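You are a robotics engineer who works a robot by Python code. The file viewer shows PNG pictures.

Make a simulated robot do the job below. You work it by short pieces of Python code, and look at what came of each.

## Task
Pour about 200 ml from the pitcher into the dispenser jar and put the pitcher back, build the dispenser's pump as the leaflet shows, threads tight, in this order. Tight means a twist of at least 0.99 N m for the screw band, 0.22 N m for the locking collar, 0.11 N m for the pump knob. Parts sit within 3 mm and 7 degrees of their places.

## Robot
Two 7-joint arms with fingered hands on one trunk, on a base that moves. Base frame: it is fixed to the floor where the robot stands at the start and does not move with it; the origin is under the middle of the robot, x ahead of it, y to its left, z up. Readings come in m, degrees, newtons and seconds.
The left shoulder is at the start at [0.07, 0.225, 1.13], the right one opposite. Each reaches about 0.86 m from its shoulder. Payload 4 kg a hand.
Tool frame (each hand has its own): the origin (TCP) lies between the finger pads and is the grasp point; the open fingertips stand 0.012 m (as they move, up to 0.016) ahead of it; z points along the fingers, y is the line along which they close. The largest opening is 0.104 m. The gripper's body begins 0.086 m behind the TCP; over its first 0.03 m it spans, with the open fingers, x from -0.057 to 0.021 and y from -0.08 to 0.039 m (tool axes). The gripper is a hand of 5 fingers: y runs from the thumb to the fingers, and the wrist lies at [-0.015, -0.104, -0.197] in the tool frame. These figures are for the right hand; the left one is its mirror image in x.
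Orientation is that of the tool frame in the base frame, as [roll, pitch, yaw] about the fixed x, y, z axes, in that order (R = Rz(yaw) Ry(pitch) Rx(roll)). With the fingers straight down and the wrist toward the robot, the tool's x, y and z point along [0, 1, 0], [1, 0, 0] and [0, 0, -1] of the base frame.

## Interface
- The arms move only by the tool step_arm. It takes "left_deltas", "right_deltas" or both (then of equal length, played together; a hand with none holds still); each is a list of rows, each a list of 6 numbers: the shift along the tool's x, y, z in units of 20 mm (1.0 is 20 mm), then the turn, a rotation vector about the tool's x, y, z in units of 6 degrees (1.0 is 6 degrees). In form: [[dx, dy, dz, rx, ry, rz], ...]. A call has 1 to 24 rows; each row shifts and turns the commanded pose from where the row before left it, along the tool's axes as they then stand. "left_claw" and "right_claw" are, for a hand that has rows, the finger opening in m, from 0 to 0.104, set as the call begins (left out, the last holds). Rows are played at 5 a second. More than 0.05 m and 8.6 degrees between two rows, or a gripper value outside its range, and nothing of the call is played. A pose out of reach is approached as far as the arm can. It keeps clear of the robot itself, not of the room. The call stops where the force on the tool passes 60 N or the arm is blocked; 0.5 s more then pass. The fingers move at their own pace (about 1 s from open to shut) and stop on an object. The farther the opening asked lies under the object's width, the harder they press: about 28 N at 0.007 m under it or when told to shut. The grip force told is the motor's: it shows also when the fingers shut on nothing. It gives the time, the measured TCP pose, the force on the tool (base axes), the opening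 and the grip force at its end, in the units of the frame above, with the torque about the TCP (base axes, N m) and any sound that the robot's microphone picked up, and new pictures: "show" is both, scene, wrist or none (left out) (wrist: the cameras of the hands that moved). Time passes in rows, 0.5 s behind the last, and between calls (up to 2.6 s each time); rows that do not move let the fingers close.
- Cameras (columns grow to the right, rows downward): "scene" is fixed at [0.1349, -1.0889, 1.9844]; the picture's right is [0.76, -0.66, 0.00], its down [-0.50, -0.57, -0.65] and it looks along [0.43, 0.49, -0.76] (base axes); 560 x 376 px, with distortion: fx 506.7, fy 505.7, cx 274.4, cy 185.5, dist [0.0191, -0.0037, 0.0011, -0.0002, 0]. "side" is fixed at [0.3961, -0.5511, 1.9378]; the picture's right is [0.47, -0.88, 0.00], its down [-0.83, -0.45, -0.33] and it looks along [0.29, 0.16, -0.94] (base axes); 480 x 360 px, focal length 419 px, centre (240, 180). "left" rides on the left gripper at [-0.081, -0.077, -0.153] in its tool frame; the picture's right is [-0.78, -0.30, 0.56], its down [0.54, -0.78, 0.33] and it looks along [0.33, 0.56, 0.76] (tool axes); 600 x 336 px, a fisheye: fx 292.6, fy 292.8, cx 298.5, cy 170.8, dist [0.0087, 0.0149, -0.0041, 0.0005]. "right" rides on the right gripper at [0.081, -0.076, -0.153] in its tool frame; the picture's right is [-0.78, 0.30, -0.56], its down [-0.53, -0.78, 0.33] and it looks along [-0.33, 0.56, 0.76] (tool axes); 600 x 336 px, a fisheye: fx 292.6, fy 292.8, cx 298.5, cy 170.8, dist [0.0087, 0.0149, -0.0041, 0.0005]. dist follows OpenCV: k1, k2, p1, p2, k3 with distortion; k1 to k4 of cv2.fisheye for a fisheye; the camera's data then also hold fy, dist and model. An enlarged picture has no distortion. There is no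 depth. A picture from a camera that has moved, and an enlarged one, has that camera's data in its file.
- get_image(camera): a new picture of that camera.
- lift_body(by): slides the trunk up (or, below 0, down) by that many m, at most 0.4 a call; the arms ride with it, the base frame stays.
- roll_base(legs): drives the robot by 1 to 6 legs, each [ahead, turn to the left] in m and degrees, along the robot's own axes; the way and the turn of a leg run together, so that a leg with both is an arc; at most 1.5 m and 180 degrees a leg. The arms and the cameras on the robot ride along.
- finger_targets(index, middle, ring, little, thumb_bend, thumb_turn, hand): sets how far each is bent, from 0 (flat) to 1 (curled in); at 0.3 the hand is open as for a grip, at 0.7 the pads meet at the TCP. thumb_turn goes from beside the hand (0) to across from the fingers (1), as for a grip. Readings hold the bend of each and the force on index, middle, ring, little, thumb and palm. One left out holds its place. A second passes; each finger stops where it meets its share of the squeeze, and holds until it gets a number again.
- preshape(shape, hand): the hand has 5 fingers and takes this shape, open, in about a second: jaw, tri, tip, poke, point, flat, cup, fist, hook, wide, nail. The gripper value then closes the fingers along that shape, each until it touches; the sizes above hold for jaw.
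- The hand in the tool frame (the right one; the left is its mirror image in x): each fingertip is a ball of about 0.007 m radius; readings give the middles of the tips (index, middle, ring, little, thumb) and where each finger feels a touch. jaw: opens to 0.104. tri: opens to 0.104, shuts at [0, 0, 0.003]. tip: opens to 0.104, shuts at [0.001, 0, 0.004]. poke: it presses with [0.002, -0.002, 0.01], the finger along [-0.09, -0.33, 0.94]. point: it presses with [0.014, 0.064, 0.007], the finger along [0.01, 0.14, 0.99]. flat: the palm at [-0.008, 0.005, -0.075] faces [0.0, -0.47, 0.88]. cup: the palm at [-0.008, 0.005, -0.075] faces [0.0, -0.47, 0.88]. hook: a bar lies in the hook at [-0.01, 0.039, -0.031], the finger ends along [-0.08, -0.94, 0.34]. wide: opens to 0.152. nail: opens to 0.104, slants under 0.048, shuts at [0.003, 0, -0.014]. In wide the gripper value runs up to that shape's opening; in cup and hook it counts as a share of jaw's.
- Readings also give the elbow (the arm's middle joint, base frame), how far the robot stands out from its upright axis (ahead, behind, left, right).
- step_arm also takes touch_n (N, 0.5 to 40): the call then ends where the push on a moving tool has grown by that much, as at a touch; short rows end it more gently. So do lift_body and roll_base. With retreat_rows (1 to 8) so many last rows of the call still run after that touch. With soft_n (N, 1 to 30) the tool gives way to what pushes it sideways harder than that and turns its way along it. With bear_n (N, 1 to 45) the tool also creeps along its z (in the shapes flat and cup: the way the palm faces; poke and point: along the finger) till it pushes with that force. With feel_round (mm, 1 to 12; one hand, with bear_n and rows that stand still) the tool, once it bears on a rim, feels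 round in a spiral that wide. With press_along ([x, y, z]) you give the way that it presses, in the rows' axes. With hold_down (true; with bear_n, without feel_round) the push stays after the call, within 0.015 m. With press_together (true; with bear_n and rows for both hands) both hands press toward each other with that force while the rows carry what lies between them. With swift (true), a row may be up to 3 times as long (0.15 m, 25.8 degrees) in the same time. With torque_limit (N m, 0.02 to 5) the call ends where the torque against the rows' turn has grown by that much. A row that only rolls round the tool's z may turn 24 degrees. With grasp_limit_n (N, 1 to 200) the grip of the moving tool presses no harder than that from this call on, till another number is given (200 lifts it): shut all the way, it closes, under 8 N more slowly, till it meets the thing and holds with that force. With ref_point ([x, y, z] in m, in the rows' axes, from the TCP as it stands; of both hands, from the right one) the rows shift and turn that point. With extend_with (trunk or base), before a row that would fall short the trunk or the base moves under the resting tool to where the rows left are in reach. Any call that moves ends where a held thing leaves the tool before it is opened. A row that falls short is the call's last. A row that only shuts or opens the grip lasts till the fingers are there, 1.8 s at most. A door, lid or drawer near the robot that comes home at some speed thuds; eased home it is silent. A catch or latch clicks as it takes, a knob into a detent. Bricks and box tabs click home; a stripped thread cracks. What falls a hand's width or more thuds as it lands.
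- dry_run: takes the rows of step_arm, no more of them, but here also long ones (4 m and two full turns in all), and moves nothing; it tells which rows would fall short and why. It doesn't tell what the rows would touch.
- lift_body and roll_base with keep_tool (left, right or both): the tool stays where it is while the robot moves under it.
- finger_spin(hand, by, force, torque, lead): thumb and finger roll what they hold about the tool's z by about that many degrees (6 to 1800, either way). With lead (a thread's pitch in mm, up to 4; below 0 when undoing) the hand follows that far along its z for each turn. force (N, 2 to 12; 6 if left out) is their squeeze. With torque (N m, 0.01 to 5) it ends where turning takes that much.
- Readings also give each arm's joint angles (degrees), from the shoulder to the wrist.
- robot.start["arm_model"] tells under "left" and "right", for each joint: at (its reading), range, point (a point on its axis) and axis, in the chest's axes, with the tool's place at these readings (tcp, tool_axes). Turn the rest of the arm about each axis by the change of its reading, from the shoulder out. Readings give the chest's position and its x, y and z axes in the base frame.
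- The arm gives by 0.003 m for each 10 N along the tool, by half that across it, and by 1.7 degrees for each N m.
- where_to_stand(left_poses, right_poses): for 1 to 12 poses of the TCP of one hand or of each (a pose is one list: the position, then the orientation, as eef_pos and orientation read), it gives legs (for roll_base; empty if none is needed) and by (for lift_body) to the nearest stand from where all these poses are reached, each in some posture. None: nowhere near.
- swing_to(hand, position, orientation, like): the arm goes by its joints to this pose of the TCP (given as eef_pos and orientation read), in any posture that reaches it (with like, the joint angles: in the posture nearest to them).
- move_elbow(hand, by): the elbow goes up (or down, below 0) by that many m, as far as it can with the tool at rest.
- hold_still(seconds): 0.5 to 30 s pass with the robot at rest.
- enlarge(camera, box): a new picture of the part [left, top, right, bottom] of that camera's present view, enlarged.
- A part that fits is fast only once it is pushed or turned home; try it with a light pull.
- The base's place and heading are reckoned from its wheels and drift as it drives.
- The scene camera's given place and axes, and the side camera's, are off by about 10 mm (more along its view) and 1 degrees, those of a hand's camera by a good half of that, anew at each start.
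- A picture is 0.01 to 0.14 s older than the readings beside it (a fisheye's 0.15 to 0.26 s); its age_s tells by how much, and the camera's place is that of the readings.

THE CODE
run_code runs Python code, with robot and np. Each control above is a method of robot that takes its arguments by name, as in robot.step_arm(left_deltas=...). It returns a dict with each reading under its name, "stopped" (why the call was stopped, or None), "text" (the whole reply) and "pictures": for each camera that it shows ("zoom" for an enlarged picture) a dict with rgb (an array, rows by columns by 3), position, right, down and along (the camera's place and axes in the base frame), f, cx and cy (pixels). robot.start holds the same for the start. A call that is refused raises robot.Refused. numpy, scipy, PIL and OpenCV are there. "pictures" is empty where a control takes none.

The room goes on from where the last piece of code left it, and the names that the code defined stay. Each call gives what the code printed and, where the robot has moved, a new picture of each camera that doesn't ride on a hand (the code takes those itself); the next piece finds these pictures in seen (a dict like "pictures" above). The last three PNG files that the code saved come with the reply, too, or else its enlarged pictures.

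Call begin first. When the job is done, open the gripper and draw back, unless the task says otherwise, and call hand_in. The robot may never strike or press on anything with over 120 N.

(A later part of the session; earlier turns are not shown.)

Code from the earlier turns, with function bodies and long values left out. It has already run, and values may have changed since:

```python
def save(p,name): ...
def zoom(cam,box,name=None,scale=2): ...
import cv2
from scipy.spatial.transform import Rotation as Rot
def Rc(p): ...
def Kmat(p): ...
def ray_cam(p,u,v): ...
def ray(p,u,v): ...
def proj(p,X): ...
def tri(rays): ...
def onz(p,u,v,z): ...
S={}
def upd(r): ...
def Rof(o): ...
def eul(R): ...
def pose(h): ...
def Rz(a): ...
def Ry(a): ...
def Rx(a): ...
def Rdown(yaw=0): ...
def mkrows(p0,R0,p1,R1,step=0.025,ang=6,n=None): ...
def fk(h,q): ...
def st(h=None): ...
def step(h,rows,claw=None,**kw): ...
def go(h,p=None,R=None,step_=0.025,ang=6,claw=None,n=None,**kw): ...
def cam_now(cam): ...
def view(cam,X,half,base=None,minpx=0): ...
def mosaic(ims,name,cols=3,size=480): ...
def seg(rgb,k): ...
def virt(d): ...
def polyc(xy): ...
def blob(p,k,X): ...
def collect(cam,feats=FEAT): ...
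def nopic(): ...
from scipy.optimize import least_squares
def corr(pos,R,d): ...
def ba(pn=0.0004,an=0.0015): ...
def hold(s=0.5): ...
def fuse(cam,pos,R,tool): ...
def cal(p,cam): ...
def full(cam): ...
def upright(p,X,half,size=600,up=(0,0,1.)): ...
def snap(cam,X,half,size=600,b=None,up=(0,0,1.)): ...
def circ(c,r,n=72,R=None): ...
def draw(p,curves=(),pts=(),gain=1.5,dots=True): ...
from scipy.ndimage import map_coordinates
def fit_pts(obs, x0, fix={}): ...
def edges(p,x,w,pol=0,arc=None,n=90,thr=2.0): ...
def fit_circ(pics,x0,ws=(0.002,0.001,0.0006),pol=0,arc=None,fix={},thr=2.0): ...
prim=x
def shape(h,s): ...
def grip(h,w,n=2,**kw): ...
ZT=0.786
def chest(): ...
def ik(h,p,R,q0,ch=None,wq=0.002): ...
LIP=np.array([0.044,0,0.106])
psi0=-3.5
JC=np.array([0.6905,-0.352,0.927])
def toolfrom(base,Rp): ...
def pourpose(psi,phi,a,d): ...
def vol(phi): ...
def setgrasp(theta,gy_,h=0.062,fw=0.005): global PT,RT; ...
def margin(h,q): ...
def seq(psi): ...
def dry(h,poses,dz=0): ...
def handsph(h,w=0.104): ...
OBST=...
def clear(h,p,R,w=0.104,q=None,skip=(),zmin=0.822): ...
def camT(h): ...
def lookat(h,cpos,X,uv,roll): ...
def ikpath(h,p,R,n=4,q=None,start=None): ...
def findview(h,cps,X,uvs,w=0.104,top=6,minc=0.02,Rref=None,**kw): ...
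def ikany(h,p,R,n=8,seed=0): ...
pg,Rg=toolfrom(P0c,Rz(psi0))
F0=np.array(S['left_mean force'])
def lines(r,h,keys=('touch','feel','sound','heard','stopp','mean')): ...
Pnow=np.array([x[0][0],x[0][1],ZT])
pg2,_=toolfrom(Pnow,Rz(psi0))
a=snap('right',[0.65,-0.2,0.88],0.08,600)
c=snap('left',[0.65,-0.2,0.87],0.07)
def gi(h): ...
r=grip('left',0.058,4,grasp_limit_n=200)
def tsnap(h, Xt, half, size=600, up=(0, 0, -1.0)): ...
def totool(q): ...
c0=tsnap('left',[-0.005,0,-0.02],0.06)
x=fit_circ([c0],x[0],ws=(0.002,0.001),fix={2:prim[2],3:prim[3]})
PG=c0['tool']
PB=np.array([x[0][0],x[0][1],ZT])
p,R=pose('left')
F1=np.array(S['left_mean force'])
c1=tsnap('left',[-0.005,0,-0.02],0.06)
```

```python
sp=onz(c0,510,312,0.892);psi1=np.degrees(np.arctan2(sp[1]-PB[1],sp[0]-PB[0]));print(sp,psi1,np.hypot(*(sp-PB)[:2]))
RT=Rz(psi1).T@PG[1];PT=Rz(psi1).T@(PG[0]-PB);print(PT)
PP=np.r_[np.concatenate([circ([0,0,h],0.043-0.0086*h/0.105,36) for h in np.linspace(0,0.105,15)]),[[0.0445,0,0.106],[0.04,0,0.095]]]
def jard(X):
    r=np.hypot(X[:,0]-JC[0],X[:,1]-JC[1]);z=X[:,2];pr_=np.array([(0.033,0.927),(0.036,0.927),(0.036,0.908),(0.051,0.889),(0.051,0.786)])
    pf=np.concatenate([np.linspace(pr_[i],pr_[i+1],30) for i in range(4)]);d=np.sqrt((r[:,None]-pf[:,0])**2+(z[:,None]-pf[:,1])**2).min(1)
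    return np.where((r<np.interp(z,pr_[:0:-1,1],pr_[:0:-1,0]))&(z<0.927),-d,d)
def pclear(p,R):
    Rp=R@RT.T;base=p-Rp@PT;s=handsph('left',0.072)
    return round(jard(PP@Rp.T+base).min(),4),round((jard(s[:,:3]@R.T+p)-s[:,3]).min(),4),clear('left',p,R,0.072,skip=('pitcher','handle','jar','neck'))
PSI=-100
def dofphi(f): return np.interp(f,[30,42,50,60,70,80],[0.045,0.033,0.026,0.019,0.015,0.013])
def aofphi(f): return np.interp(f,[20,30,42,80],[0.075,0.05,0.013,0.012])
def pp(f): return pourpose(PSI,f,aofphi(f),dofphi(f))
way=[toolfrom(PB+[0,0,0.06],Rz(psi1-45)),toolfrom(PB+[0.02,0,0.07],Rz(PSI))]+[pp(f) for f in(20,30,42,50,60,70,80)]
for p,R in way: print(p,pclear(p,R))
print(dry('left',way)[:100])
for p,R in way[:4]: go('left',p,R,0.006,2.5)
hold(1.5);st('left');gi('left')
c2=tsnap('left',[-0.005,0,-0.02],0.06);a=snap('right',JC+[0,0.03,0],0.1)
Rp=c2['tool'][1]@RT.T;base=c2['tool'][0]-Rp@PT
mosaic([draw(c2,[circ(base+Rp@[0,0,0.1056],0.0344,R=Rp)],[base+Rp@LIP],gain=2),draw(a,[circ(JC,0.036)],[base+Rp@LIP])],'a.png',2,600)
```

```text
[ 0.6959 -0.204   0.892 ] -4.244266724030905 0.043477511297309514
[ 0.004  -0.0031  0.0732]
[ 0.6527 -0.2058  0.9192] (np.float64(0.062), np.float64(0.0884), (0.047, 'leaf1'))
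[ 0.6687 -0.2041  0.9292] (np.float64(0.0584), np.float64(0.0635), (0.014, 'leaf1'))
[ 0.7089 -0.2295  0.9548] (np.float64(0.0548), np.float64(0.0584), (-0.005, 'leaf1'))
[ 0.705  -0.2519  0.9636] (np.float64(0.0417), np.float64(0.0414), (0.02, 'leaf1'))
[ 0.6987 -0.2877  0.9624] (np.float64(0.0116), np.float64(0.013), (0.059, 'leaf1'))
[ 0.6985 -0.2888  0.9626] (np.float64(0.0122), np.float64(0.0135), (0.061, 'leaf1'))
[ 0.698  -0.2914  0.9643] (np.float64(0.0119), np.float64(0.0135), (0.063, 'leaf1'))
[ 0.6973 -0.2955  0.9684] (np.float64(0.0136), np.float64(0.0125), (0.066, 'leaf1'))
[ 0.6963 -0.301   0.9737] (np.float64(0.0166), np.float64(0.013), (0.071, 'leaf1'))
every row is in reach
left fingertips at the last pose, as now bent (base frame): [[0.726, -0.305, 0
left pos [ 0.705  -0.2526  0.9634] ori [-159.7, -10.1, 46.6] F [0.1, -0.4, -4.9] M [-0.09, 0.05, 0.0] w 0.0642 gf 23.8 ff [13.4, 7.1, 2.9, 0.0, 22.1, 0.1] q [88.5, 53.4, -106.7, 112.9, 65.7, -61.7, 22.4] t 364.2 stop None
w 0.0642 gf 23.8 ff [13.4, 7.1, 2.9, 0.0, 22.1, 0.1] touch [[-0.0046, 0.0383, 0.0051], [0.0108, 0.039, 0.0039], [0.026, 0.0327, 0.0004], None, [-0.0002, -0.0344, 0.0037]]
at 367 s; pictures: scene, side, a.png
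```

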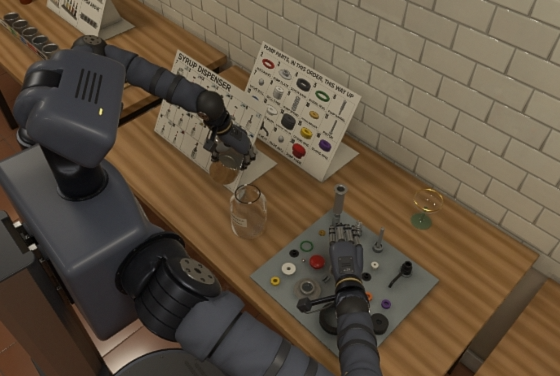

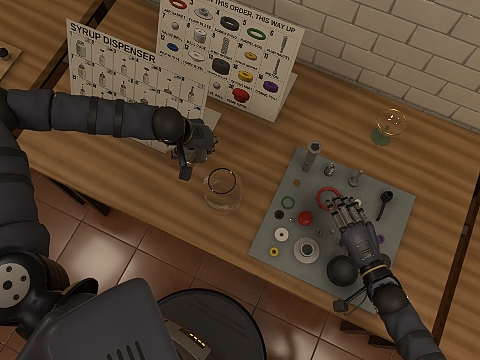

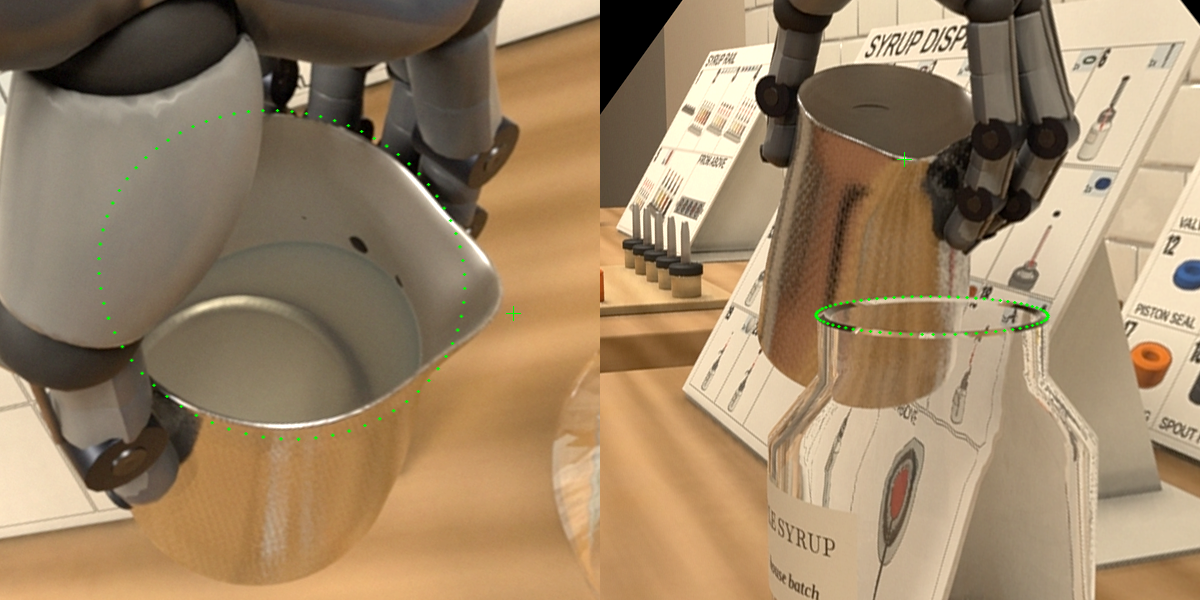

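```python
def snapedge(p,uv,wp,closed=False,pol=0,thr=2.0):
    tg=np.gradient(uv,axis=0);N=np.c_[tg[:,1],-tg[:,0]];N/=np.linalg.norm(N,axis=1)[:,None];s=np.arange(-wp,wp+.01,0.5)
    im=cv2.GaussianBlur(p['rgb'].astype(np.float32).mean(-1),(0,0),1.0);U=uv[:,None,:]+N[:,None,:]*s[None,:,None]
    V=map_coordinates(im,[U[...,1],U[...,0]],order=1,mode='nearest');Vb=map_coordinates(cv2.GaussianBlur(im,(0,0),4),[U[...,1],U[...,0]],order=1,mode='nearest')
    j=np.argmax(V-Vb,1);return uv+N*s[j][:,None],N,(V-Vb).max(1)
from scipy.interpolate import splprep,splev
man=np.array([(160,390),(200,419),(250,438),(300,442),(350,435),(400,412),(450,372),(490,344),(508,322),(509,300),(496,272),(465,228),(440,190),(400,148),(350,120),(300,111)],float)
tck,_=splprep(man.T,s=0);uv=np.array(splev(np.linspace(0,1,90),tck)).T;uv2,_,_=snapedge(c0,uv,4)
RIM=np.array([Rz(psi1).T@(onz(c0,u,v,0.8916)-PB) for u,v in uv2]);RIM=np.array(splev(np.linspace(0,1,90),splprep(RIM.T,s=4e-6)[0])).T
RT0,PT0=RT.copy(),PT.copy();DP=np.zeros(6)
def inhand(d):
    Rp=Rot.from_rotvec(d[:3]).as_matrix()@RT0.T;piv=np.array([0,0,0.004]);base=piv+Rot.from_rotvec(d[:3]).as_matrix()@(-RT0.T@PT0-piv)+d[3:];return base,Rp
def fitpitcher(c):
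    global DP,RT,PT
    ct=totool(c);d=DP.copy()
    for wp in(16,8,4):
        b_,Rp=inhand(d);e,N,qq=snapedge(ct,proj(ct,RIM@Rp.T+b_),wp);ok=qq>3
        def res(d):
            b_,Rp=inhand(d);return np.r_[((proj(ct,RIM@Rp.T+b_)-e)*N).sum(1)[ok]/1.5,d[3:]/0.0003]
        s=least_squares(res,d,loss='cauchy',x_scale=[.02]*3+[.001]*3);d=s.x
    DP=d;b_,Rp=inhand(d);RT=Rp.T;PT=-Rp.T@b_;p,R=c['tool'];Rw=R@Rp;L=p+R@(b_+Rp@LIP);ax=Rw[:,2]
    print('pivot deg',np.degrees(d[:3]).round(1),'shift',(d[3:]*1e3).round(1),'res',np.median(np.abs(s.fun)).round(2),'tilt',np.degrees(np.arccos(ax[2])).round(1),'dir',np.degrees(np.arctan2(ax[1],ax[0])).round(1),'lip-jar',L-JC)
    return draw(ct,[RIM@Rp.T+b_],gain=2)
i1=fitpitcher(c2);hold(8);print(S['left_mean force']);c3=tsnap('left',[-0.005,0,-0.02],0.06);i2=fitpitcher(c3);gi('left')
mosaic([i1,i2],'a.png',2,500)
```

```text
pivot deg [ 4.8 -6.9 -2.4] shift [-1.8 -4.4 -0.1] res 0.46 tilt 28.2 dir -82.9 lip-jar [0.0103 0.0503 0.0485]
[0.05, 0.01, -5.35]
pivot deg [ 4.4 -9.2 -2.6] shift [-3. -4. -0.] res 0.34 tilt 26.5 dir -79.4 lip-jar [0.0109 0.0497 0.0499]
w 0.0638 gf 23.7 ff [12.9, 7.5, 3.6, 0.1, 22.1, 0.1] touch [[-0.0055, 0.0378, 0.005], [0.0109, 0.0396, 0.0043], [0.0256, 0.0336, 0.0], None, [-0.0001, -0.0343, 0.0032]]
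at 379 s; pictures: scene, side, a.png
```

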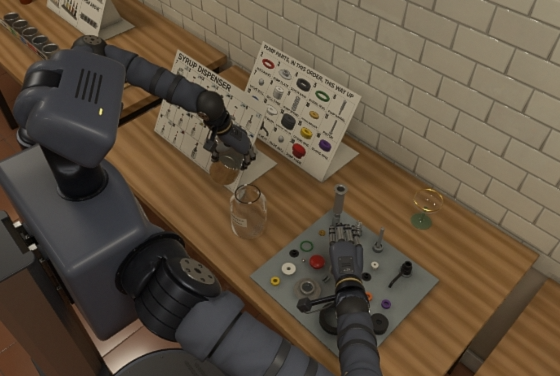

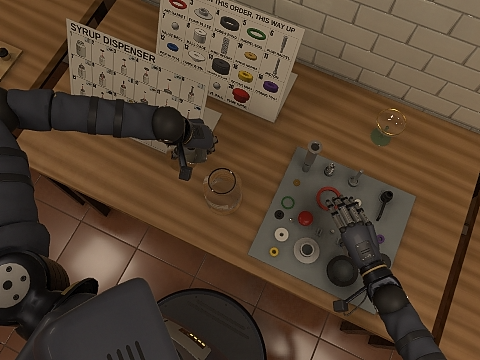

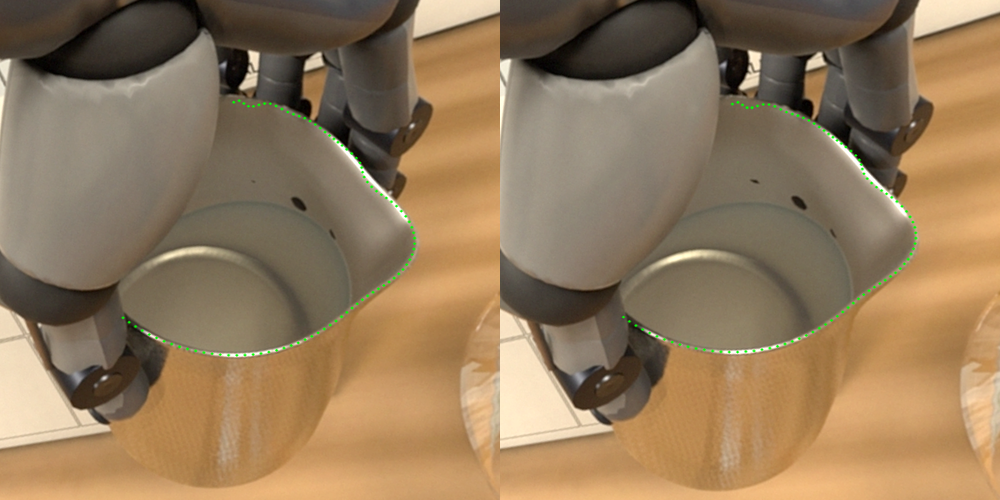

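```python
RIM=RIM[:80]
def fitpitcher(c,ws=(14,7,4)):
    global DP,RT,PT
    ct=totool(c);d=DP[:3].copy()
    def full_(d): return np.r_[d,0,0,0]
    for wp in ws:
        b_,Rp=inhand(full_(d));e,N,qq=snapedge(ct,proj(ct,RIM@Rp.T+b_),wp);ok=qq>3
        def res(d):
            b_,Rp=inhand(full_(d));return ((proj(ct,RIM@Rp.T+b_)-e)*N).sum(1)[ok]/1.5
        s=least_squares(res,d,loss='cauchy',x_scale=.02);d=s.x
    DP=full_(d);b_,Rp=inhand(DP);RT=Rp.T;PT=-Rp.T@b_;p,R=c['tool'];Rw=R@Rp;L=p+R@(b_+Rp@LIP);ax=Rw[:,2]
    print('pivot deg',np.degrees(d).round(1),'res',np.median(np.abs(s.fun)).round(2),'tilt',np.degrees(np.arccos(ax[2])).round(1),'dir',np.degrees(np.arctan2(ax[1],ax[0])).round(1),'lip-jar',L-JC)
    return draw(ct,[RIM@Rp.T+b_,circ(b_+Rp@[0,0,0.003],0.0425,R=Rp)],gain=2)
def pworld():
    p,R=pose('left');Rp=R@RT.T;return p-Rp@PT,Rp
DP[:]=0;i0=fitpitcher(c1);i1=fitpitcher(c2);i2=fitpitcher(c3)
a=snap('right',JC+[0,0.03,0.01],0.09);b_,Rp=pworld()
mosaic([i0,i2,draw(a,[RIM@Rp.T+b_,circ(b_+Rp@[0,0,0.003],0.0425,R=Rp)])],'a.png',3,500)
```

```text
pivot deg [ 0.1 -0.4  1.5] res 0.4 tilt 0.7 dir -173.1 lip-jar [0.0044 0.146  0.0056]
pivot deg [ 0.5 -4.5  5.5] res 0.59 tilt 25.5 dir -95.1 lip-jar [0.0064 0.0502 0.0496]
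pivot deg [ 0.2 -5.6  0.5] res 0.68 tilt 25.4 dir -92.6 lip-jar [0.0106 0.0497 0.0497]
at 381 s; pictures: a.png
```

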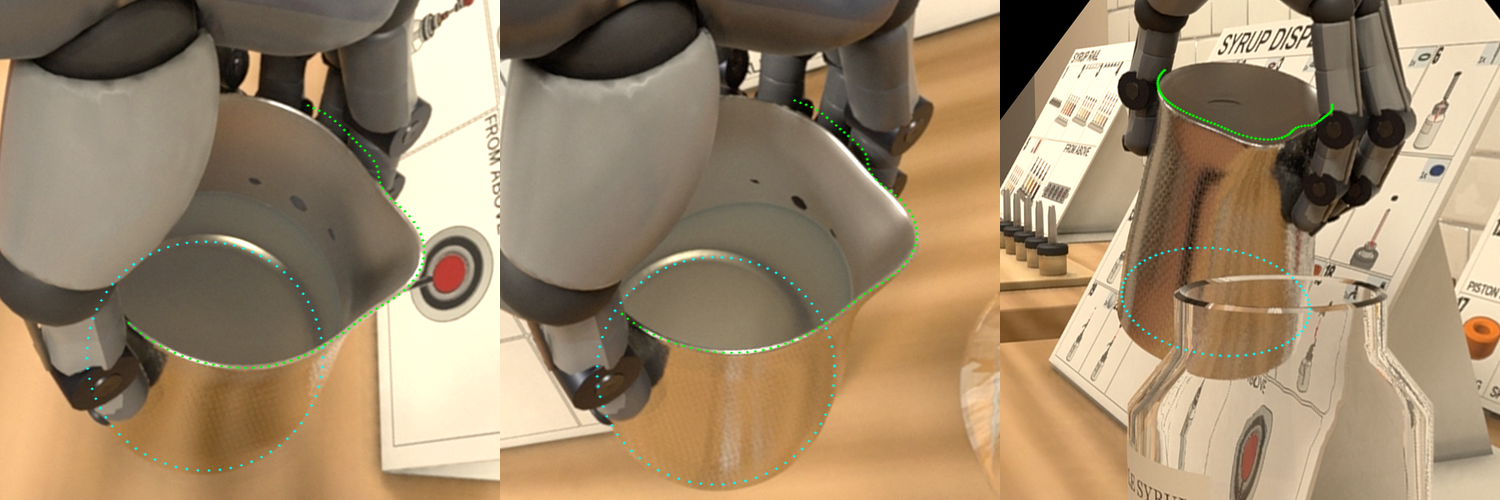

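```python
near=RIM[:48];al=np.arctan2(near[:,1],near[:,0]);rr=np.hypot(near[:,0],near[:,1])
f_=lambda x,a: x[0]+x[1]*np.exp(-((a-x[3])/x[2])**2)
s=least_squares(lambda x:(f_(x,al)-rr)*1e3,[0.034,0.009,0.4,0],loss='cauchy',f_scale=0.3);print(s.x,np.degrees(al[[0,-1]]))
aa=np.radians(np.linspace(-115,75,90));RIM=np.c_[f_(s.x,aa)*np.cos(aa),f_(s.x,aa)*np.sin(aa),0*aa+0.1056]
DP[:]=0;i0=fitpitcher(c1);i1=fitpitcher(c2);i2=fitpitcher(c3)
def safego(p,R,st_=0.004,ang=2):
    c=pclear(p,R)
    assert c[0]>0.005 and c[1]>0.005 and c[2][0]>0.005,c
    return go('left',p,R,st_,ang)
for f in(34,42): safego(*pp(f))
hold(1);c4=tsnap('left',[-0.005,0,-0.02],0.065);i3=fitpitcher(c4);gi('left');a=snap('right',JC+[0,0.02,0.01],0.08);b_,Rp=pworld()
mosaic([i0,draw(c4,[RIM@Rp.T+b_,circ(JC,0.0345)],gain=1.8),draw(a,[RIM@Rp.T+b_,circ(JC,0.0345)])],'a.png',3,550)
```

```text
[0.0348 0.0083 0.3389 0.0206] [-117.4266    1.8737]
pivot deg [-0.1 -0.2 -1.1] res 0.5 tilt 0.2 dir 149.7 lip-jar [0.0047 0.1479 0.0052]
pivot deg [ 0.4 -4.4  4.4] res 0.3 tilt 25.7 dir -95.1 lip-jar [0.0071 0.05   0.0494]
pivot deg [ 0.2 -5.5 -0.4] res 0.3 tilt 25.7 dir -92.5 lip-jar [0.0111 0.0496 0.0494]
pivot deg [-9.  -5.8 -8.3] res 0.39 tilt 39.0 dir -109.8 lip-jar [0.0048 0.0133 0.0386]
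w 0.0637 gf 22.6 ff [13.1, 6.9, 3.5, 0.0, 21.0, 0.1] touch [[-0.006, 0.0379, 0.0052], [0.0106, 0.0376, 0.0043], [0.0252, 0.0323, 0.0005], None, [-0.0017, -0.035, 0.003]]
at 392 s; pictures: scene, side, a.png
```

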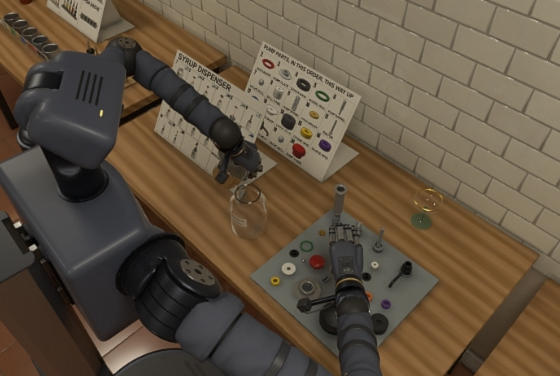

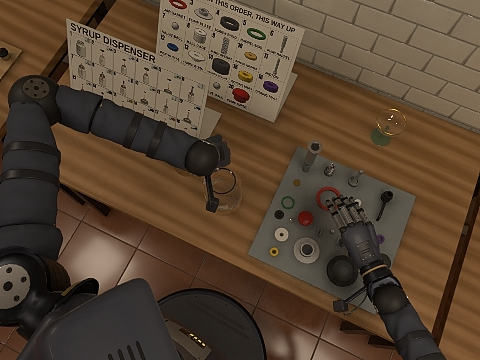

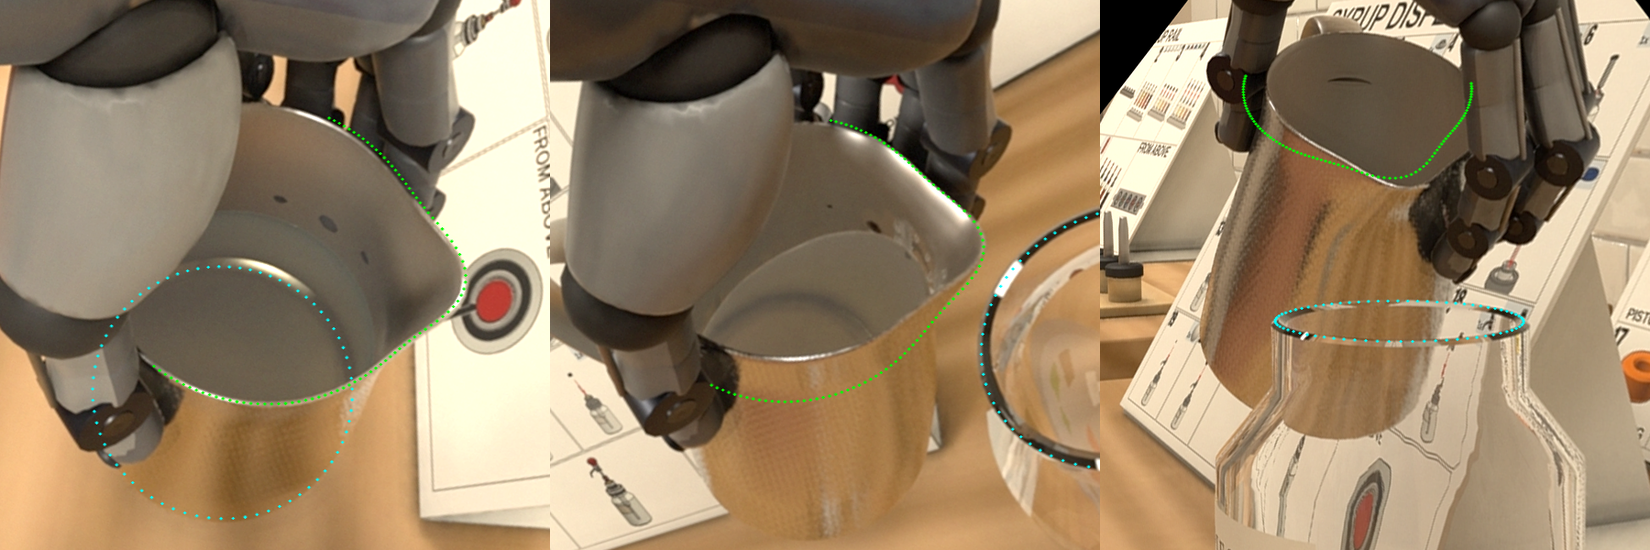

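```python
def refit(c,ys=range(-30,7,3)):
    global DP
    ct=totool(c);best=None;g=cv2.GaussianBlur(ct['rgb'].astype(np.float32).mean(-1),(0,0),1.5);g=np.clip(g-cv2.GaussianBlur(g,(0,0),5),-3,12)
    for y in np.arange(-32,6,1.):
        for x_ in np.arange(-4,4.1,1.):
            for z_ in np.arange(-10,10.1,2.):
                d=np.r_[np.radians([x_,y,z_]),0,0,0];b_,Rp=inhand(d);uv=proj(ct,RIM@Rp.T+b_);sc_=map_coordinates(g,[uv[:,1],uv[:,0]],order=1).mean()
                if best is None or sc_>best[0]: best=(sc_,d)
    DP=best[1];return fitpitcher(c,(4,3))
i3=refit(c4)
for f,a_,d_ in((25,0.05,0.05),(12,0.08,0.045)):
    p,R=pourpose(PSI,f,a_,d_);p=p+[-0.01,0,0];print(pclear(p,R));safego(p,R)
hold(1);c5=tsnap('left',[-0.005,0,-0.02],0.065);i4=refit(c5);gi('left');a=snap('right',JC+[0,0.1,0.0],0.1);b_,Rp=pworld()
mosaic([i3,i4,draw(a,[RIM@Rp.T+b_])],'a.png',3,500)
```

```text
pivot deg [ -5.9 -30.1  -4.9] res 0.97 tilt 20.5 dir -74.8 lip-jar [0.0149 0.0175 0.0537]
(np.float64(0.0382), np.float64(0.0252), (0.045, 'leaf1'))
(np.float64(0.0479), np.float64(0.0407), (0.017, 'leaf1'))
pivot deg [  0.3 -12.8   0.5] res 0.34 tilt 29.2 dir -113.7 lip-jar [-0.0033  0.0741  0.0307]
w 0.064 gf 23.6 ff [13.2, 7.0, 4.1, 0.0, 21.8, 0.0] touch [[-0.0062, 0.0384, 0.005], [0.01, 0.0377, 0.0044], [0.0249, 0.0335, -0.0002], None, [-0.0011, -0.0347, 0.0037]]
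at 403 s; pictures: scene, side, a.png
```

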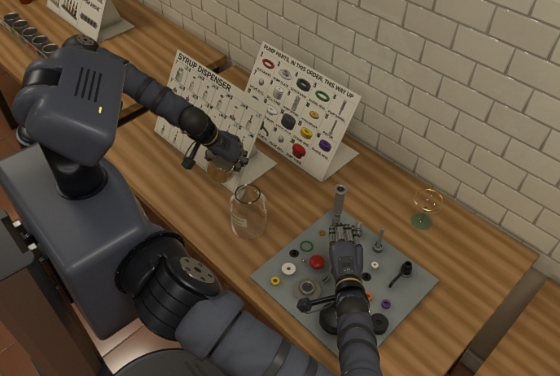

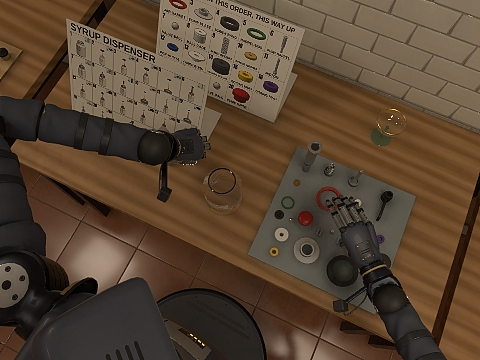

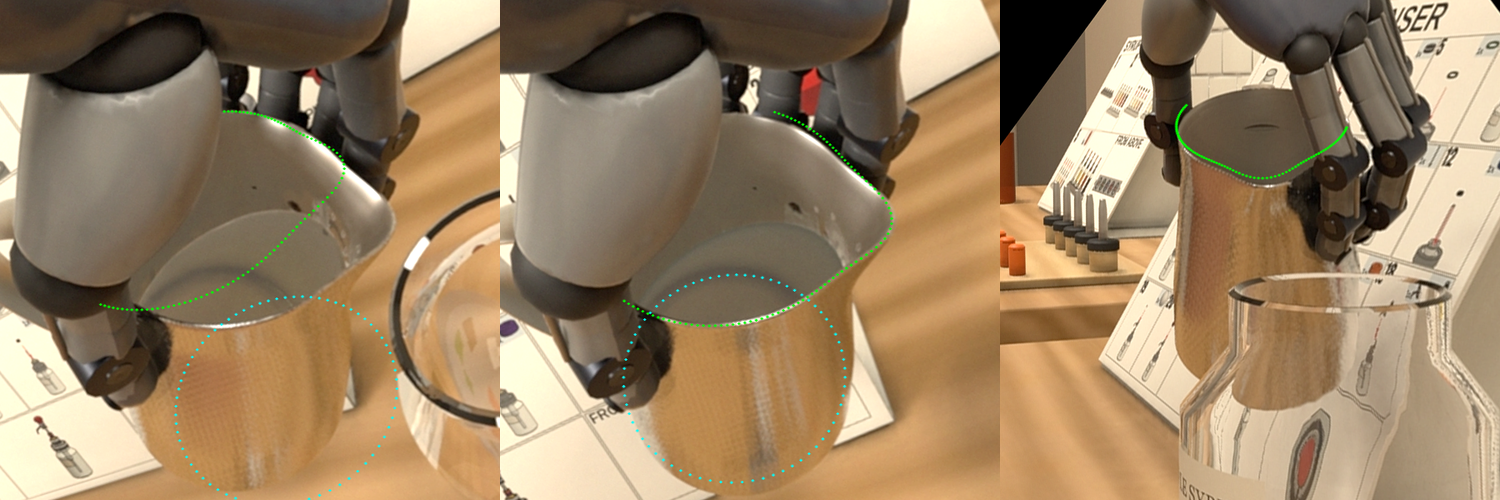

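```python
B1=np.array([0.638,-0.2,ZT])
way=[toolfrom(B1+[0.01,0,0.06],Rz(-100)@Ry(12)),toolfrom(B1+[0,0,0.055],Rz(-80)),toolfrom(B1+[0,0,0.045],Rz(-40)),toolfrom(B1+[0,0,0.025],Rz(-4))]
for p,R in way: print(p,pclear(p,R))
print(dry('left',way)[:100])
for p,R in way: safego(p,R,0.005,2.5)
hold(1);st('left');c5=tsnap('left',[-0.005,0,-0.02],0.065);i4=fitpitcher(c5,(6,4,3));a=snap('right',[0.635,-0.2,0.865],0.08);b_,Rp=pworld();print(b_)
mosaic([i4,draw(a,[RIM@Rp.T+b_,circ(b_+Rp@[0,0,0.003],0.0425,R=Rp)])],'a.png',2,500)
```

```text
[ 0.641  -0.2189  0.9167] (np.float64(0.0589), np.float64(0.0465), (0.045, 'leaf1'))
[ 0.6352 -0.2052  0.9143] (np.float64(0.0668), np.float64(0.0683), (0.049, 'leaf1'))
[ 0.6393 -0.2058  0.9043] (np.float64(0.0668), np.float64(0.0932), (0.058, 'leaf1'))
[ 0.6424 -0.204   0.8843] (np.float64(0.0669), np.float64(0.075), (0.06, 'leaf1'))
every row is in reach
left fingertips at the last pose, as now bent (base frame): [[0.674, -0.175, 0
left pos [ 0.6433 -0.2052  0.8831] ori [-176.3, 1.8, 141.1] F [-0.6, -0.4, -5.1] M [-0.01, -0.05, 0.01] w 0.0634 gf 21.6 ff [11.3, 6.8, 3.3, 0.0, 20.9, 0.1] q [64.3, 56.8, -100.8, 123.9, 31.2, -91.4, 129.4] t 421.1 stop None
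pivot deg [  0.8 -11.1   1.5] res 0.37 tilt 1.9 dir -29.4 lip-jar [-0.0072  0.1464 -0.0116]
[ 0.6369 -0.2     0.81  ]
at 424 s; pictures: scene, side, a.png
```

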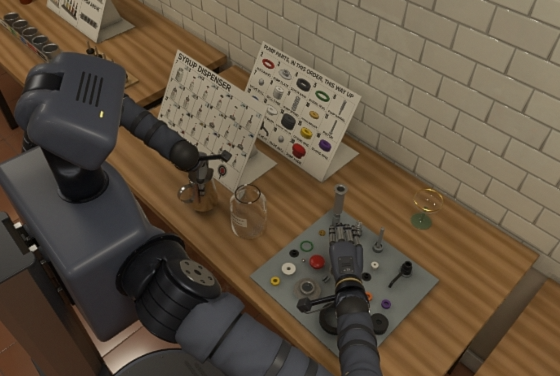

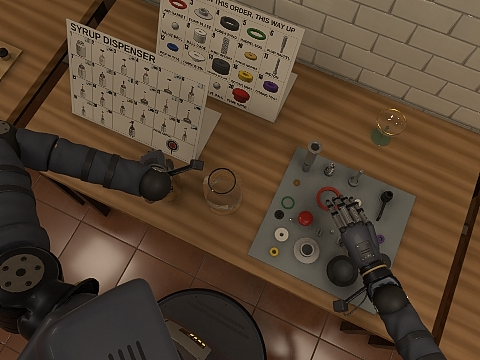

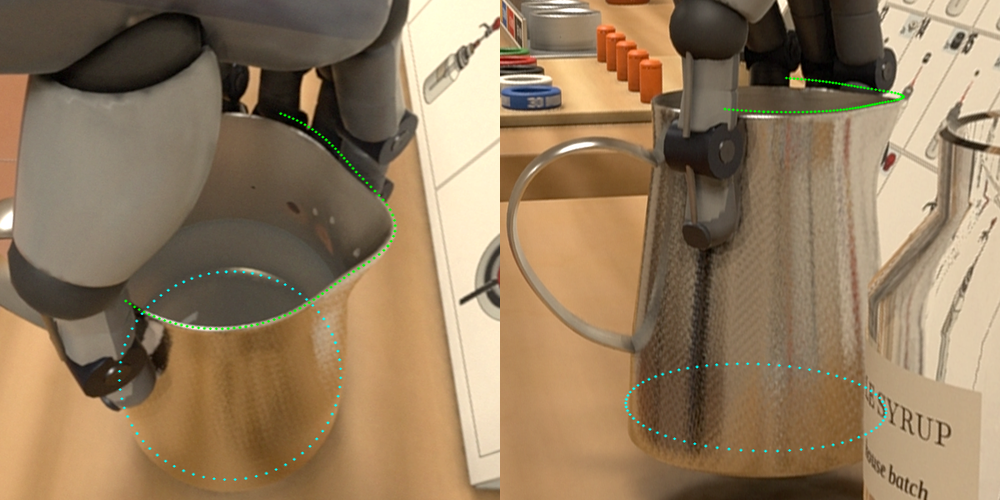

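```python
p,R=pose('left');r=go('left',p-[0,0,0.03],R,0.0015,touch_n=4);hold(1.5);print(S['left_eef_pos'],S['left_mean force'])
if S['left_mean force'][2]<-1.5:
    p,R=pose('left');r=go('left',p-[0,0,0.003],R,0.0005,touch_n=3);hold(1.5);print(S['left_eef_pos'],S['left_mean force'])
assert S['left_mean force'][2]>-1.5
grip('left',0.075,3);grip('left',0.1,3);gi('left');p,R=pose('left');go('left',p+[0,0,0.08],R,0.008);hold(1)
c=snap('left',[0.638,-0.2,0.87],0.08);a=snap('right',[0.625,-0.2,0.85],0.08)
x=fit_circ([c],[0.638,-0.2,0.8916,0.0344],ws=(0.004,0.002,0.001),fix={2:prim[2],3:prim[3]});print(x)
mosaic([draw(c,[circ(x[0][:3],x[0][3])]),draw(a)],'a.png',2,600)
```

```text
STOPPED: stopped in row 18 (left hand): the force on the tool changed by as much as was asked; the commanded pose now lies on the row's line, as far along as the tool got
[0.6446, -0.2041, 0.862] [0.16, 0.08, -4.49]
STOPPED: stopped in row 4 (left hand): the force on the tool changed by as much as was asked; the commanded pose now lies on the row's line, as far along as the tool got
[0.6444, -0.2039, 0.862] [-0.14, -0.19, -4.63]
Traceback (most recent call last):
  File "code42", line 5, in <module>
    assert S['left_mean force'][2]>-1.5
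           ^^^^^^^^^^^^^^^^^^^^^^^^^^^^
AssertionError
at 436 s; pictures: scene, side
```

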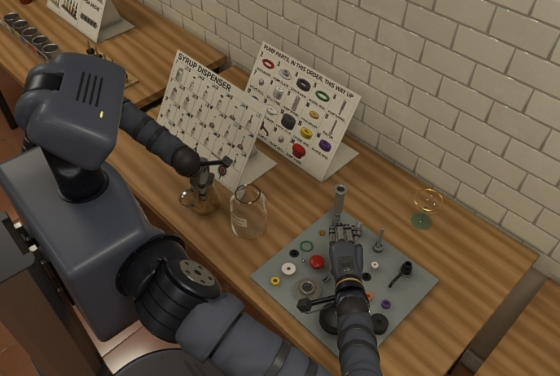

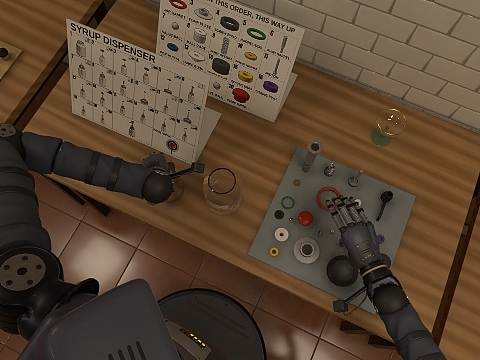

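```python
def rel(h,d,n=None,st_=0.005,**kw):
    p,R=pose(h);return go(h,p+np.asarray(d,float),R,st_,n=n,**kw)
def mf(h,s=1.0): hold(s);return np.array(S[h+'_mean force'])
rel('left',[0,0,-0.0016],2);print(mf('left',1.5),S['left_eef_pos'])
assert S['left_mean force'][2]>-2
grip('left',0.075,3);grip('left',0.1,3);gi('left');rel('left',[0,0,0.08],st_=0.008);hold(1)
c=snap('left',[0.638,-0.2,0.87],0.08);a=snap('right',[0.625,-0.2,0.85],0.08)
x=fit_circ([c],[0.638,-0.2,0.8916,0.0344],ws=(0.004,0.002,0.001),fix={2:prim[2],3:prim[3]});print(x)
mosaic([draw(c,[circ(x[0][:3],x[0][3])]),draw(a)],'a.png',2,600)
```

```text
[ 0.    0.27 -1.17] [0.6445, -0.2058, 0.8621]
w 0.0954 gf 0.0 ff [0.0, 0.1, 0.0, 0.0, 0.0, 0.1] touch [[-0.0064, 0.0386, 0.0047], [0.0115, 0.038, 0.0038], [0.0243, 0.0326, 0.0002], None, [0.0004, -0.0355, 0.0028]]
(array([ 0.6387, -0.2021,  0.8916,  0.0344]), np.float64(0.283), [67])
at 457 s; pictures: scene, side, a.png
```

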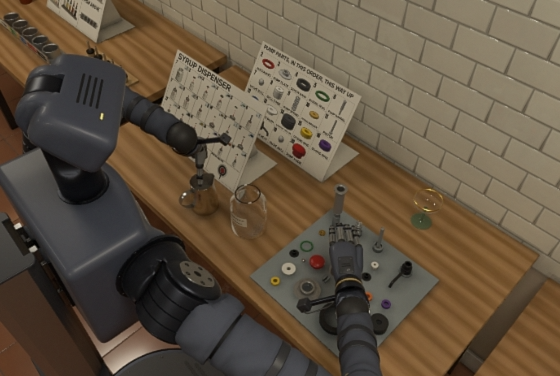

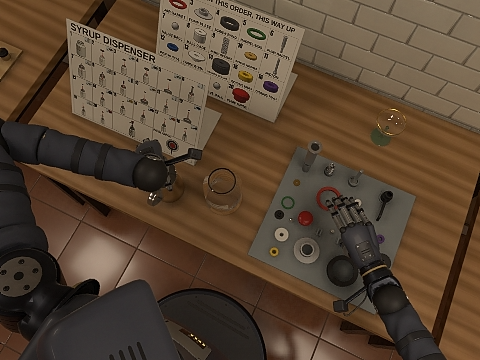

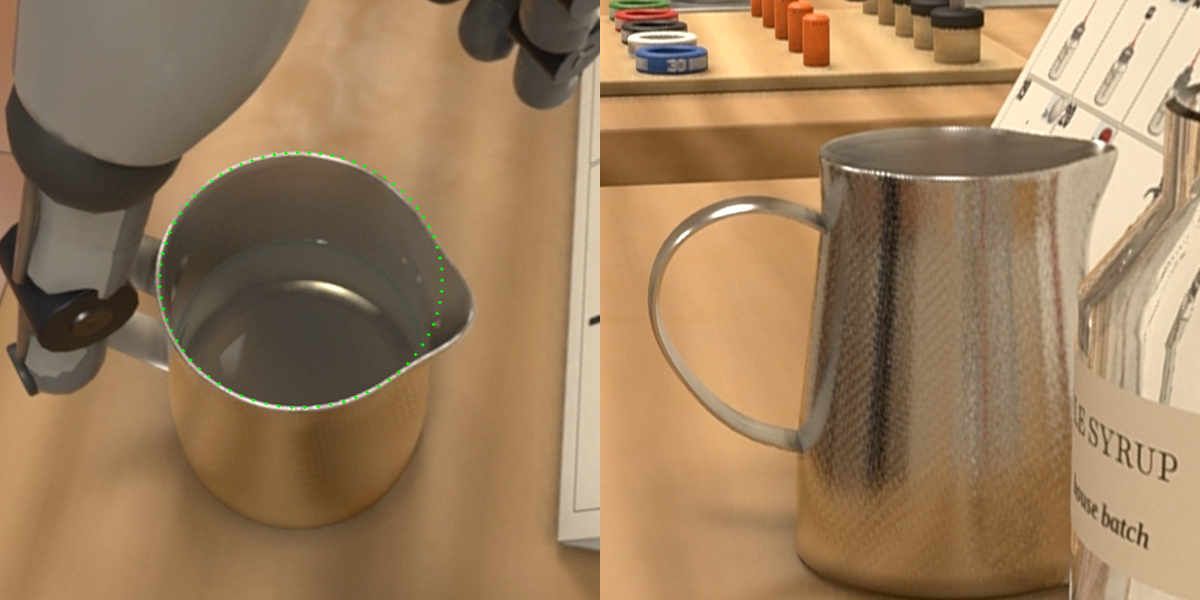

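```python
def upd(r):
    if 'clock' in r:
        for k in[k for k in S if k.endswith('touch') or k.endswith('mean force')]: del S[k]
    for k,v in r.items():
        if k!='pictures': S[k]=v
    for l in r.get('text','').split('\n'):
        if any(w in l.lower() for w in('sound','heard','thud','click','crack','microphone')): print('!!',l)
    return r
PB=np.array([0.6387,-0.2015,ZT]);sp=onz(c,473,312,0.892);psi1=np.degrees(np.arctan2(sp[1]-PB[1],sp[0]-PB[0]));print(psi1)
n_=Rz(psi1)@[0,1,0]
for uv in[(52,290),(150,208),(225,220),(75,360),(130,420),(200,440),(75,240)]:
    o,d=ray(a,*uv);X=o+d*((PB-o)@n_)/(d@n_);print((Rz(psi1).T@(X-PB)).round(4),end=' ')
import inspect
def clear(h,p,R,w=0.104,q=None,skip=(),zmin=0.822):
    s=handsph(h,w);C=s[:,:3]@R.T+p;r=s[:,3]
    if q is not None:
        pts=fk(h,q)[2]+chest();C=np.r_[C,[pts[3]+(pts[5]-pts[3])*t for t in(0,.25,.5,.75)]];r=np.r_[r,[0.06,0.055,0.052,0.05]]
    onm=(C[:,1]<-0.45)&(C[:,0]>0.55);edge=np.maximum(0,0.52-C[:,0]);dz=C[:,2]-np.where(onm,zmin,ZT);out={'table':(np.where(edge>0,np.hypot(edge,np.maximum(dz,0)),dz)-r).min()}
    for k,(x,y,rr,zt) in OBST.items():
        if k in skip: continue
        dr=np.hypot(C[:,0]-x,C[:,1]-y)-rr;dz=C[:,2]-zt;out[k]=(np.where((dr>0)&(dz>0),np.hypot(dr,dz),np.maximum(dr,dz))-r).min()
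    for k,(x0,y0,y1) in{'leaf1':(0.731,-0.232,0.22),'leaf2':(0.96,-0.38,0.0)}.items():
        dx=(x0-0.102*(C[:,1]-y0)+0.62*(C[:,2]-ZT)-C[:,0])*0.84;dy=np.maximum(y0-C[:,1],C[:,1]-y1);dz=C[:,2]-1.05;D=np.c_[dx,dy,dz]
        out[k]=(np.where(D.max(1)>0,np.linalg.norm(np.maximum(D,0),axis=1),D.max(1))-r).min()
    k=min(out,key=out.get);return round(float(out[k]),3),k
setgrasp(12,-94,0.061,-0.002);pg,Rg=toolfrom(PB,Rz(psi1));back=Rz(psi1-94)@[-0.075,0,0]
print('\ngrasp',pg,clear('left',pg,Rg,0.104,skip=('pitcher','handle')),clear('left',pg+back,Rg,0.104,skip=('pitcher','handle')))
def dofphi(f): return np.interp(f,[20,42,50,60,70,80],[0.06,0.05,0.048,0.044,0.040,0.036])
PSI=-10
way=[(np.array([0.64,-0.15,1.0]),Rdown(0)),(pg+back+[0,0,0.1],Rg),(pg+back,Rg),(pg,Rg),toolfrom(PB+[0,0,0.07],Rz(psi1))]+[pp(f) for f in(20,30,42,50,60,70,80)]
q=S['left_joint angles'];s0=pose('left')
for p,R in way:
    q,e=ikpath('left',p,R,3,q,s0);s0=(p,R);print(p,pclear(p,R),q.round(0),round(e),clear('left',p,R,0.08,q,skip=('pitcher','handle','jar','neck')))
print(dry('left',way)[:100]);nopic()
```

```text
-2.0401777687575566
[-0.0791 -0.      0.0687] [-0.0531 -0.      0.0901] [-0.0335 -0.      0.0864] [-0.0737  0.      0.0494] [-0.0595 -0.      0.0321] [-0.0408 -0.      0.0258] [-0.0728 -0.      0.082 ] 
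grasp [ 0.6389 -0.1995  0.847 ] (0.01, 'table') (0.004, 'leaf1')
[ 0.64 -0.15  1.  ] (np.float64(0.1301), np.float64(0.1668), (0.133, 'leaf1')) [ 78.  88. -96. 135.  44. -56.  62.] 0 (0.129, 'leaf1')
[ 0.6468 -0.1249  0.947 ] (np.float64(0.1354), np.float64(0.169), (0.07, 'leaf1')) [ 117.  104. -147.  102.  164.  -45.  -29.] 100 (0.066, 'leaf1')
[ 0.6468 -0.1249  0.847 ] (np.float64(0.1354), np.float64(0.1594), (0.01, 'table')) [ 109.  100. -147.  102.  164.  -38.  -33.] 165 (0.01, 'table')
[ 0.6389 -0.1995  0.847 ] (np.float64(0.0652), np.float64(0.0851), (0.01, 'table')) [ 106.   96. -147.  111.  164.  -28.  -32.] 167 (0.01, 'table')
[ 0.6389 -0.1995  0.917 ] (np.float64(0.0652), np.float64(0.09), (0.067, 'leaf1')) [ 111.  100. -147.  112.  164.  -32.  -30.] 122 (0.064, 'leaf1')
[ 0.5612 -0.3272  0.9597] (np.float64(0.0587), np.float64(0.0436), (0.109, 'table')) [  3.  72. -45. 116. 150. -27.  -9.] 0 (0.107, 'table')
[ 0.582  -0.3308  0.9654] (np.float64(0.046), np.float64(0.0268), (0.109, 'table')) [ 18.  72. -55. 114. 138. -29.  15.] 0 (0.107, 'table')
[ 0.6163 -0.3369  0.9729] (np.float64(0.0217), np.float64(0.0043), (0.114, 'table')) [ 32.  68. -62. 109. 128. -37.  39.] 0 (0.111, 'table')
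[ 0.6165 -0.3369  0.9797] (np.float64(0.0276), np.float64(0.0098), (0.12, 'table')) [ 36.  68. -65. 109. 125. -42.  50.] 0 (0.117, 'table')
[ 0.6185 -0.3373  0.9865] (np.float64(0.0325), np.float64(0.0132), (0.127, 'table')) [ 41.  67. -67. 107. 124. -49.  61.] 0 (0.124, 'table')
[ 0.6224 -0.338   0.9928] (np.float64(0.0361), np.float64(0.0153), (0.136, 'table')) [ 45.  65. -69. 105. 125. -56.  71.] 0 (0.132, 'table')
[ 0.6279 -0.3389  0.9984] (np.float64(0.0384), np.float64(0.0177), (0.119, 'leaf1')) [ 49.  62. -70. 101. 126. -64.  79.] 0 (0.119, 'leaf1')
every row is in reach
left fingertips at the last pose, as now bent (base frame): [[0.641, -0.35, 0.
at 459 s; pictures: scene, side, n.png
```

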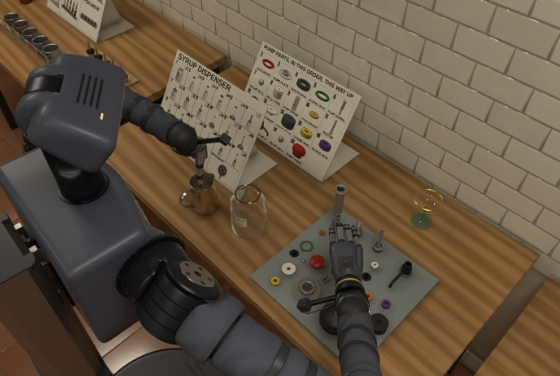

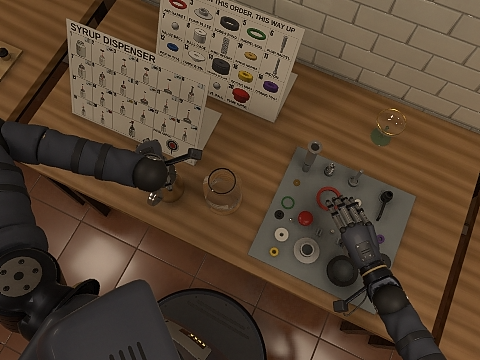

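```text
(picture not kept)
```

```python
back=Rz(psi1-94)@[-0.042,0,0];print(clear('left',pg+back,Rg,0.098,skip=('pitcher','handle')))
go('left',[0.64,-0.16,1.0],Rdown(20),claw=0.1);go('left',pg+back+[0,0,0.13],Rg);st('left');print(S['left_elbow'])
go('left',pg+back+[0,0,0.04],Rg,0.008,touch_n=3);hold(1);st('left');gi('left');print(S['left_elbow'])
c=snap('left',[0.63,-0.19,0.86],0.09);a=snap('right',[0.63,-0.19,0.86],0.09);s_=snap('scene',[0.63,-0.15,0.85],0.14)
mosaic([draw(c,[circ([*PB[:2],0.8916],0.0344)]),draw(a),draw(s_)],'a.png',3,550)
```

```text
(0.01, 'table')
left pos [ 0.6442 -0.1589  0.978 ] ori [179.7, 78.0, 83.4] F [-0.5, 0.4, -0.5] M [-0.03, -0.01, 0.0] w 0.0954 gf 0.1 ff [0.0, 0.0, 0.1, 0.0, 0.0, 0.0] q [-10.4, 38.3, 17.3, 87.8, 120.0, -73.3, -5.8] t 468.4 stop None
[0.2676, -0.0415, 1.0275]
left pos [ 0.6427 -0.1573  0.8865] ori [-179.4, 78.1, 84.4] F [0.1, -0.1, 0.1] M [-0.02, 0.03, 0.03] w 0.0954 gf 0.1 ff [0.0, 0.0, 0.1, 0.1, 0.0, 0.1] q [-5.1, 32.9, 12.7, 70.7, 117.4, -77.8, -19.9] t 474.2 stop None
w 0.0954 gf 0.1 ff [0.0, 0.0, 0.1, 0.1, 0.0, 0.1] touch None
[0.288, -0.0691, 1.0029]
at 478 s; pictures: scene, side, a.png
```

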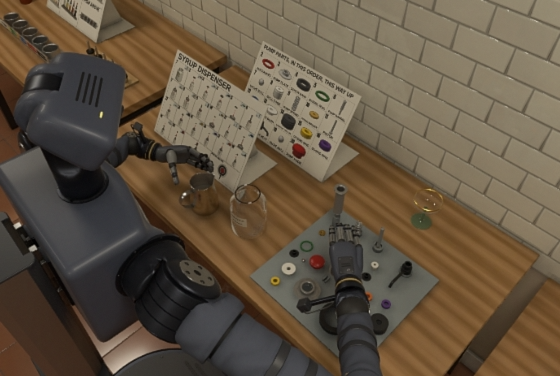

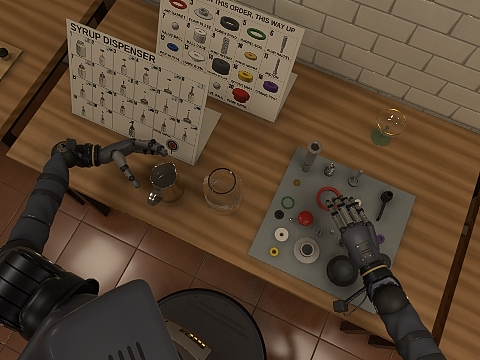

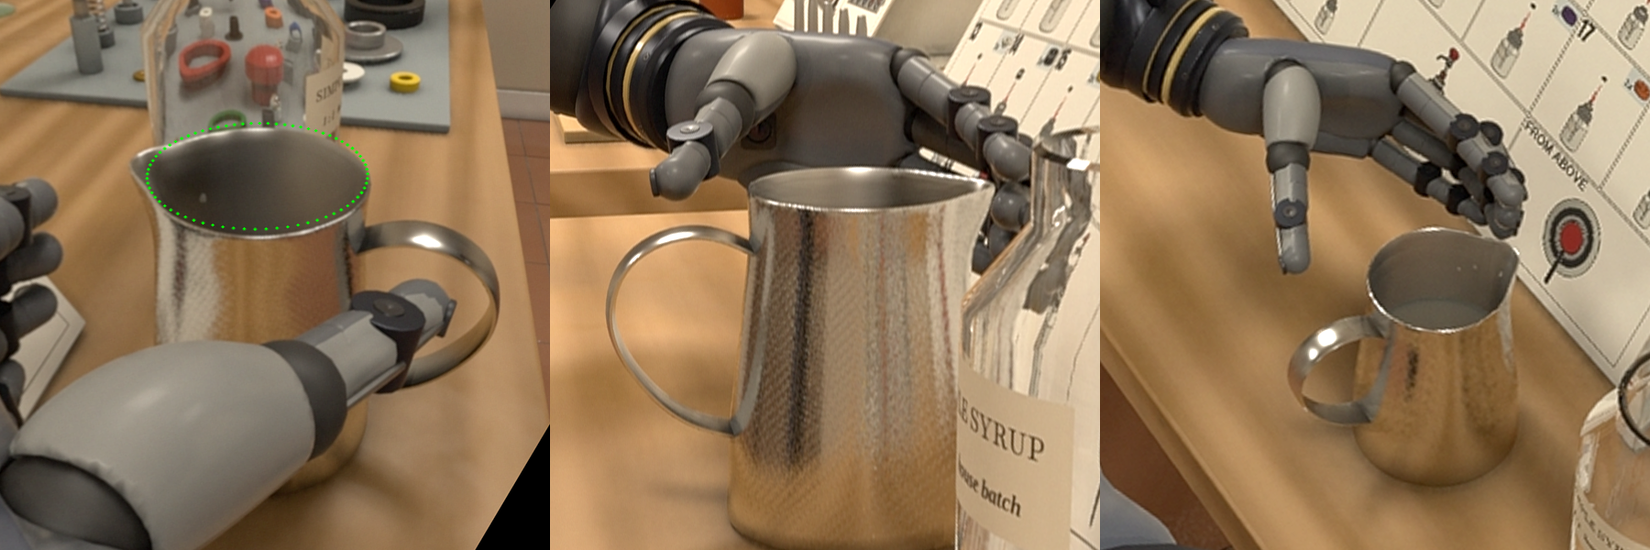

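```python
r=go('left',pg+back,Rg,0.004,touch_n=3);gi('left')
if not r['stopped']:
    r=go('left',pg,Rg,0.003,touch_n=2.5);gi('left');st('left')
if not r['stopped']:
    grip('left',0.06,3,grasp_limit_n=6);gi('left')
hold(0.8);c=snap('left',[0.63,-0.2,0.86],0.08);a=snap('right',[0.63,-0.2,0.85],0.08)
mosaic([draw(c,[circ([*PB[:2],0.890],0.0344)]),draw(a)],'a.png',2,550)
```

```text
w 0.0954 gf 0.1 ff [0.1, 0.0, 0.1, 0.0, 0.0, 0.0] touch None
w 0.0954 gf 0.1 ff [0.0, 0.0, 0.1, 0.0, 0.1, 0.1] touch None
left pos [ 0.6378 -0.199   0.8471] ori [-179.3, 77.8, 84.5] F [0.8, -0.6, -0.7] M [0.0, 0.0, 0.03] w 0.0954 gf 0.1 ff [0.0, 0.0, 0.1, 0.0, 0.1, 0.1] q [-5.4, 28.5, 9.2, 69.5, 115.6, -74.5, -24.2] t 486.3 stop None
w 0.0764 gf 5.5 ff [3.5, 1.8, 0.3, 0.0, 5.4, 0.0] touch [[-0.0057, 0.0411, 0.0009], [0.0111, 0.041, 0.0028], [0.0263, 0.0409, 0.0017], None, [0.0003, -0.0399, 0.0028]]
at 492 s; pictures: scene, side, a.png
```

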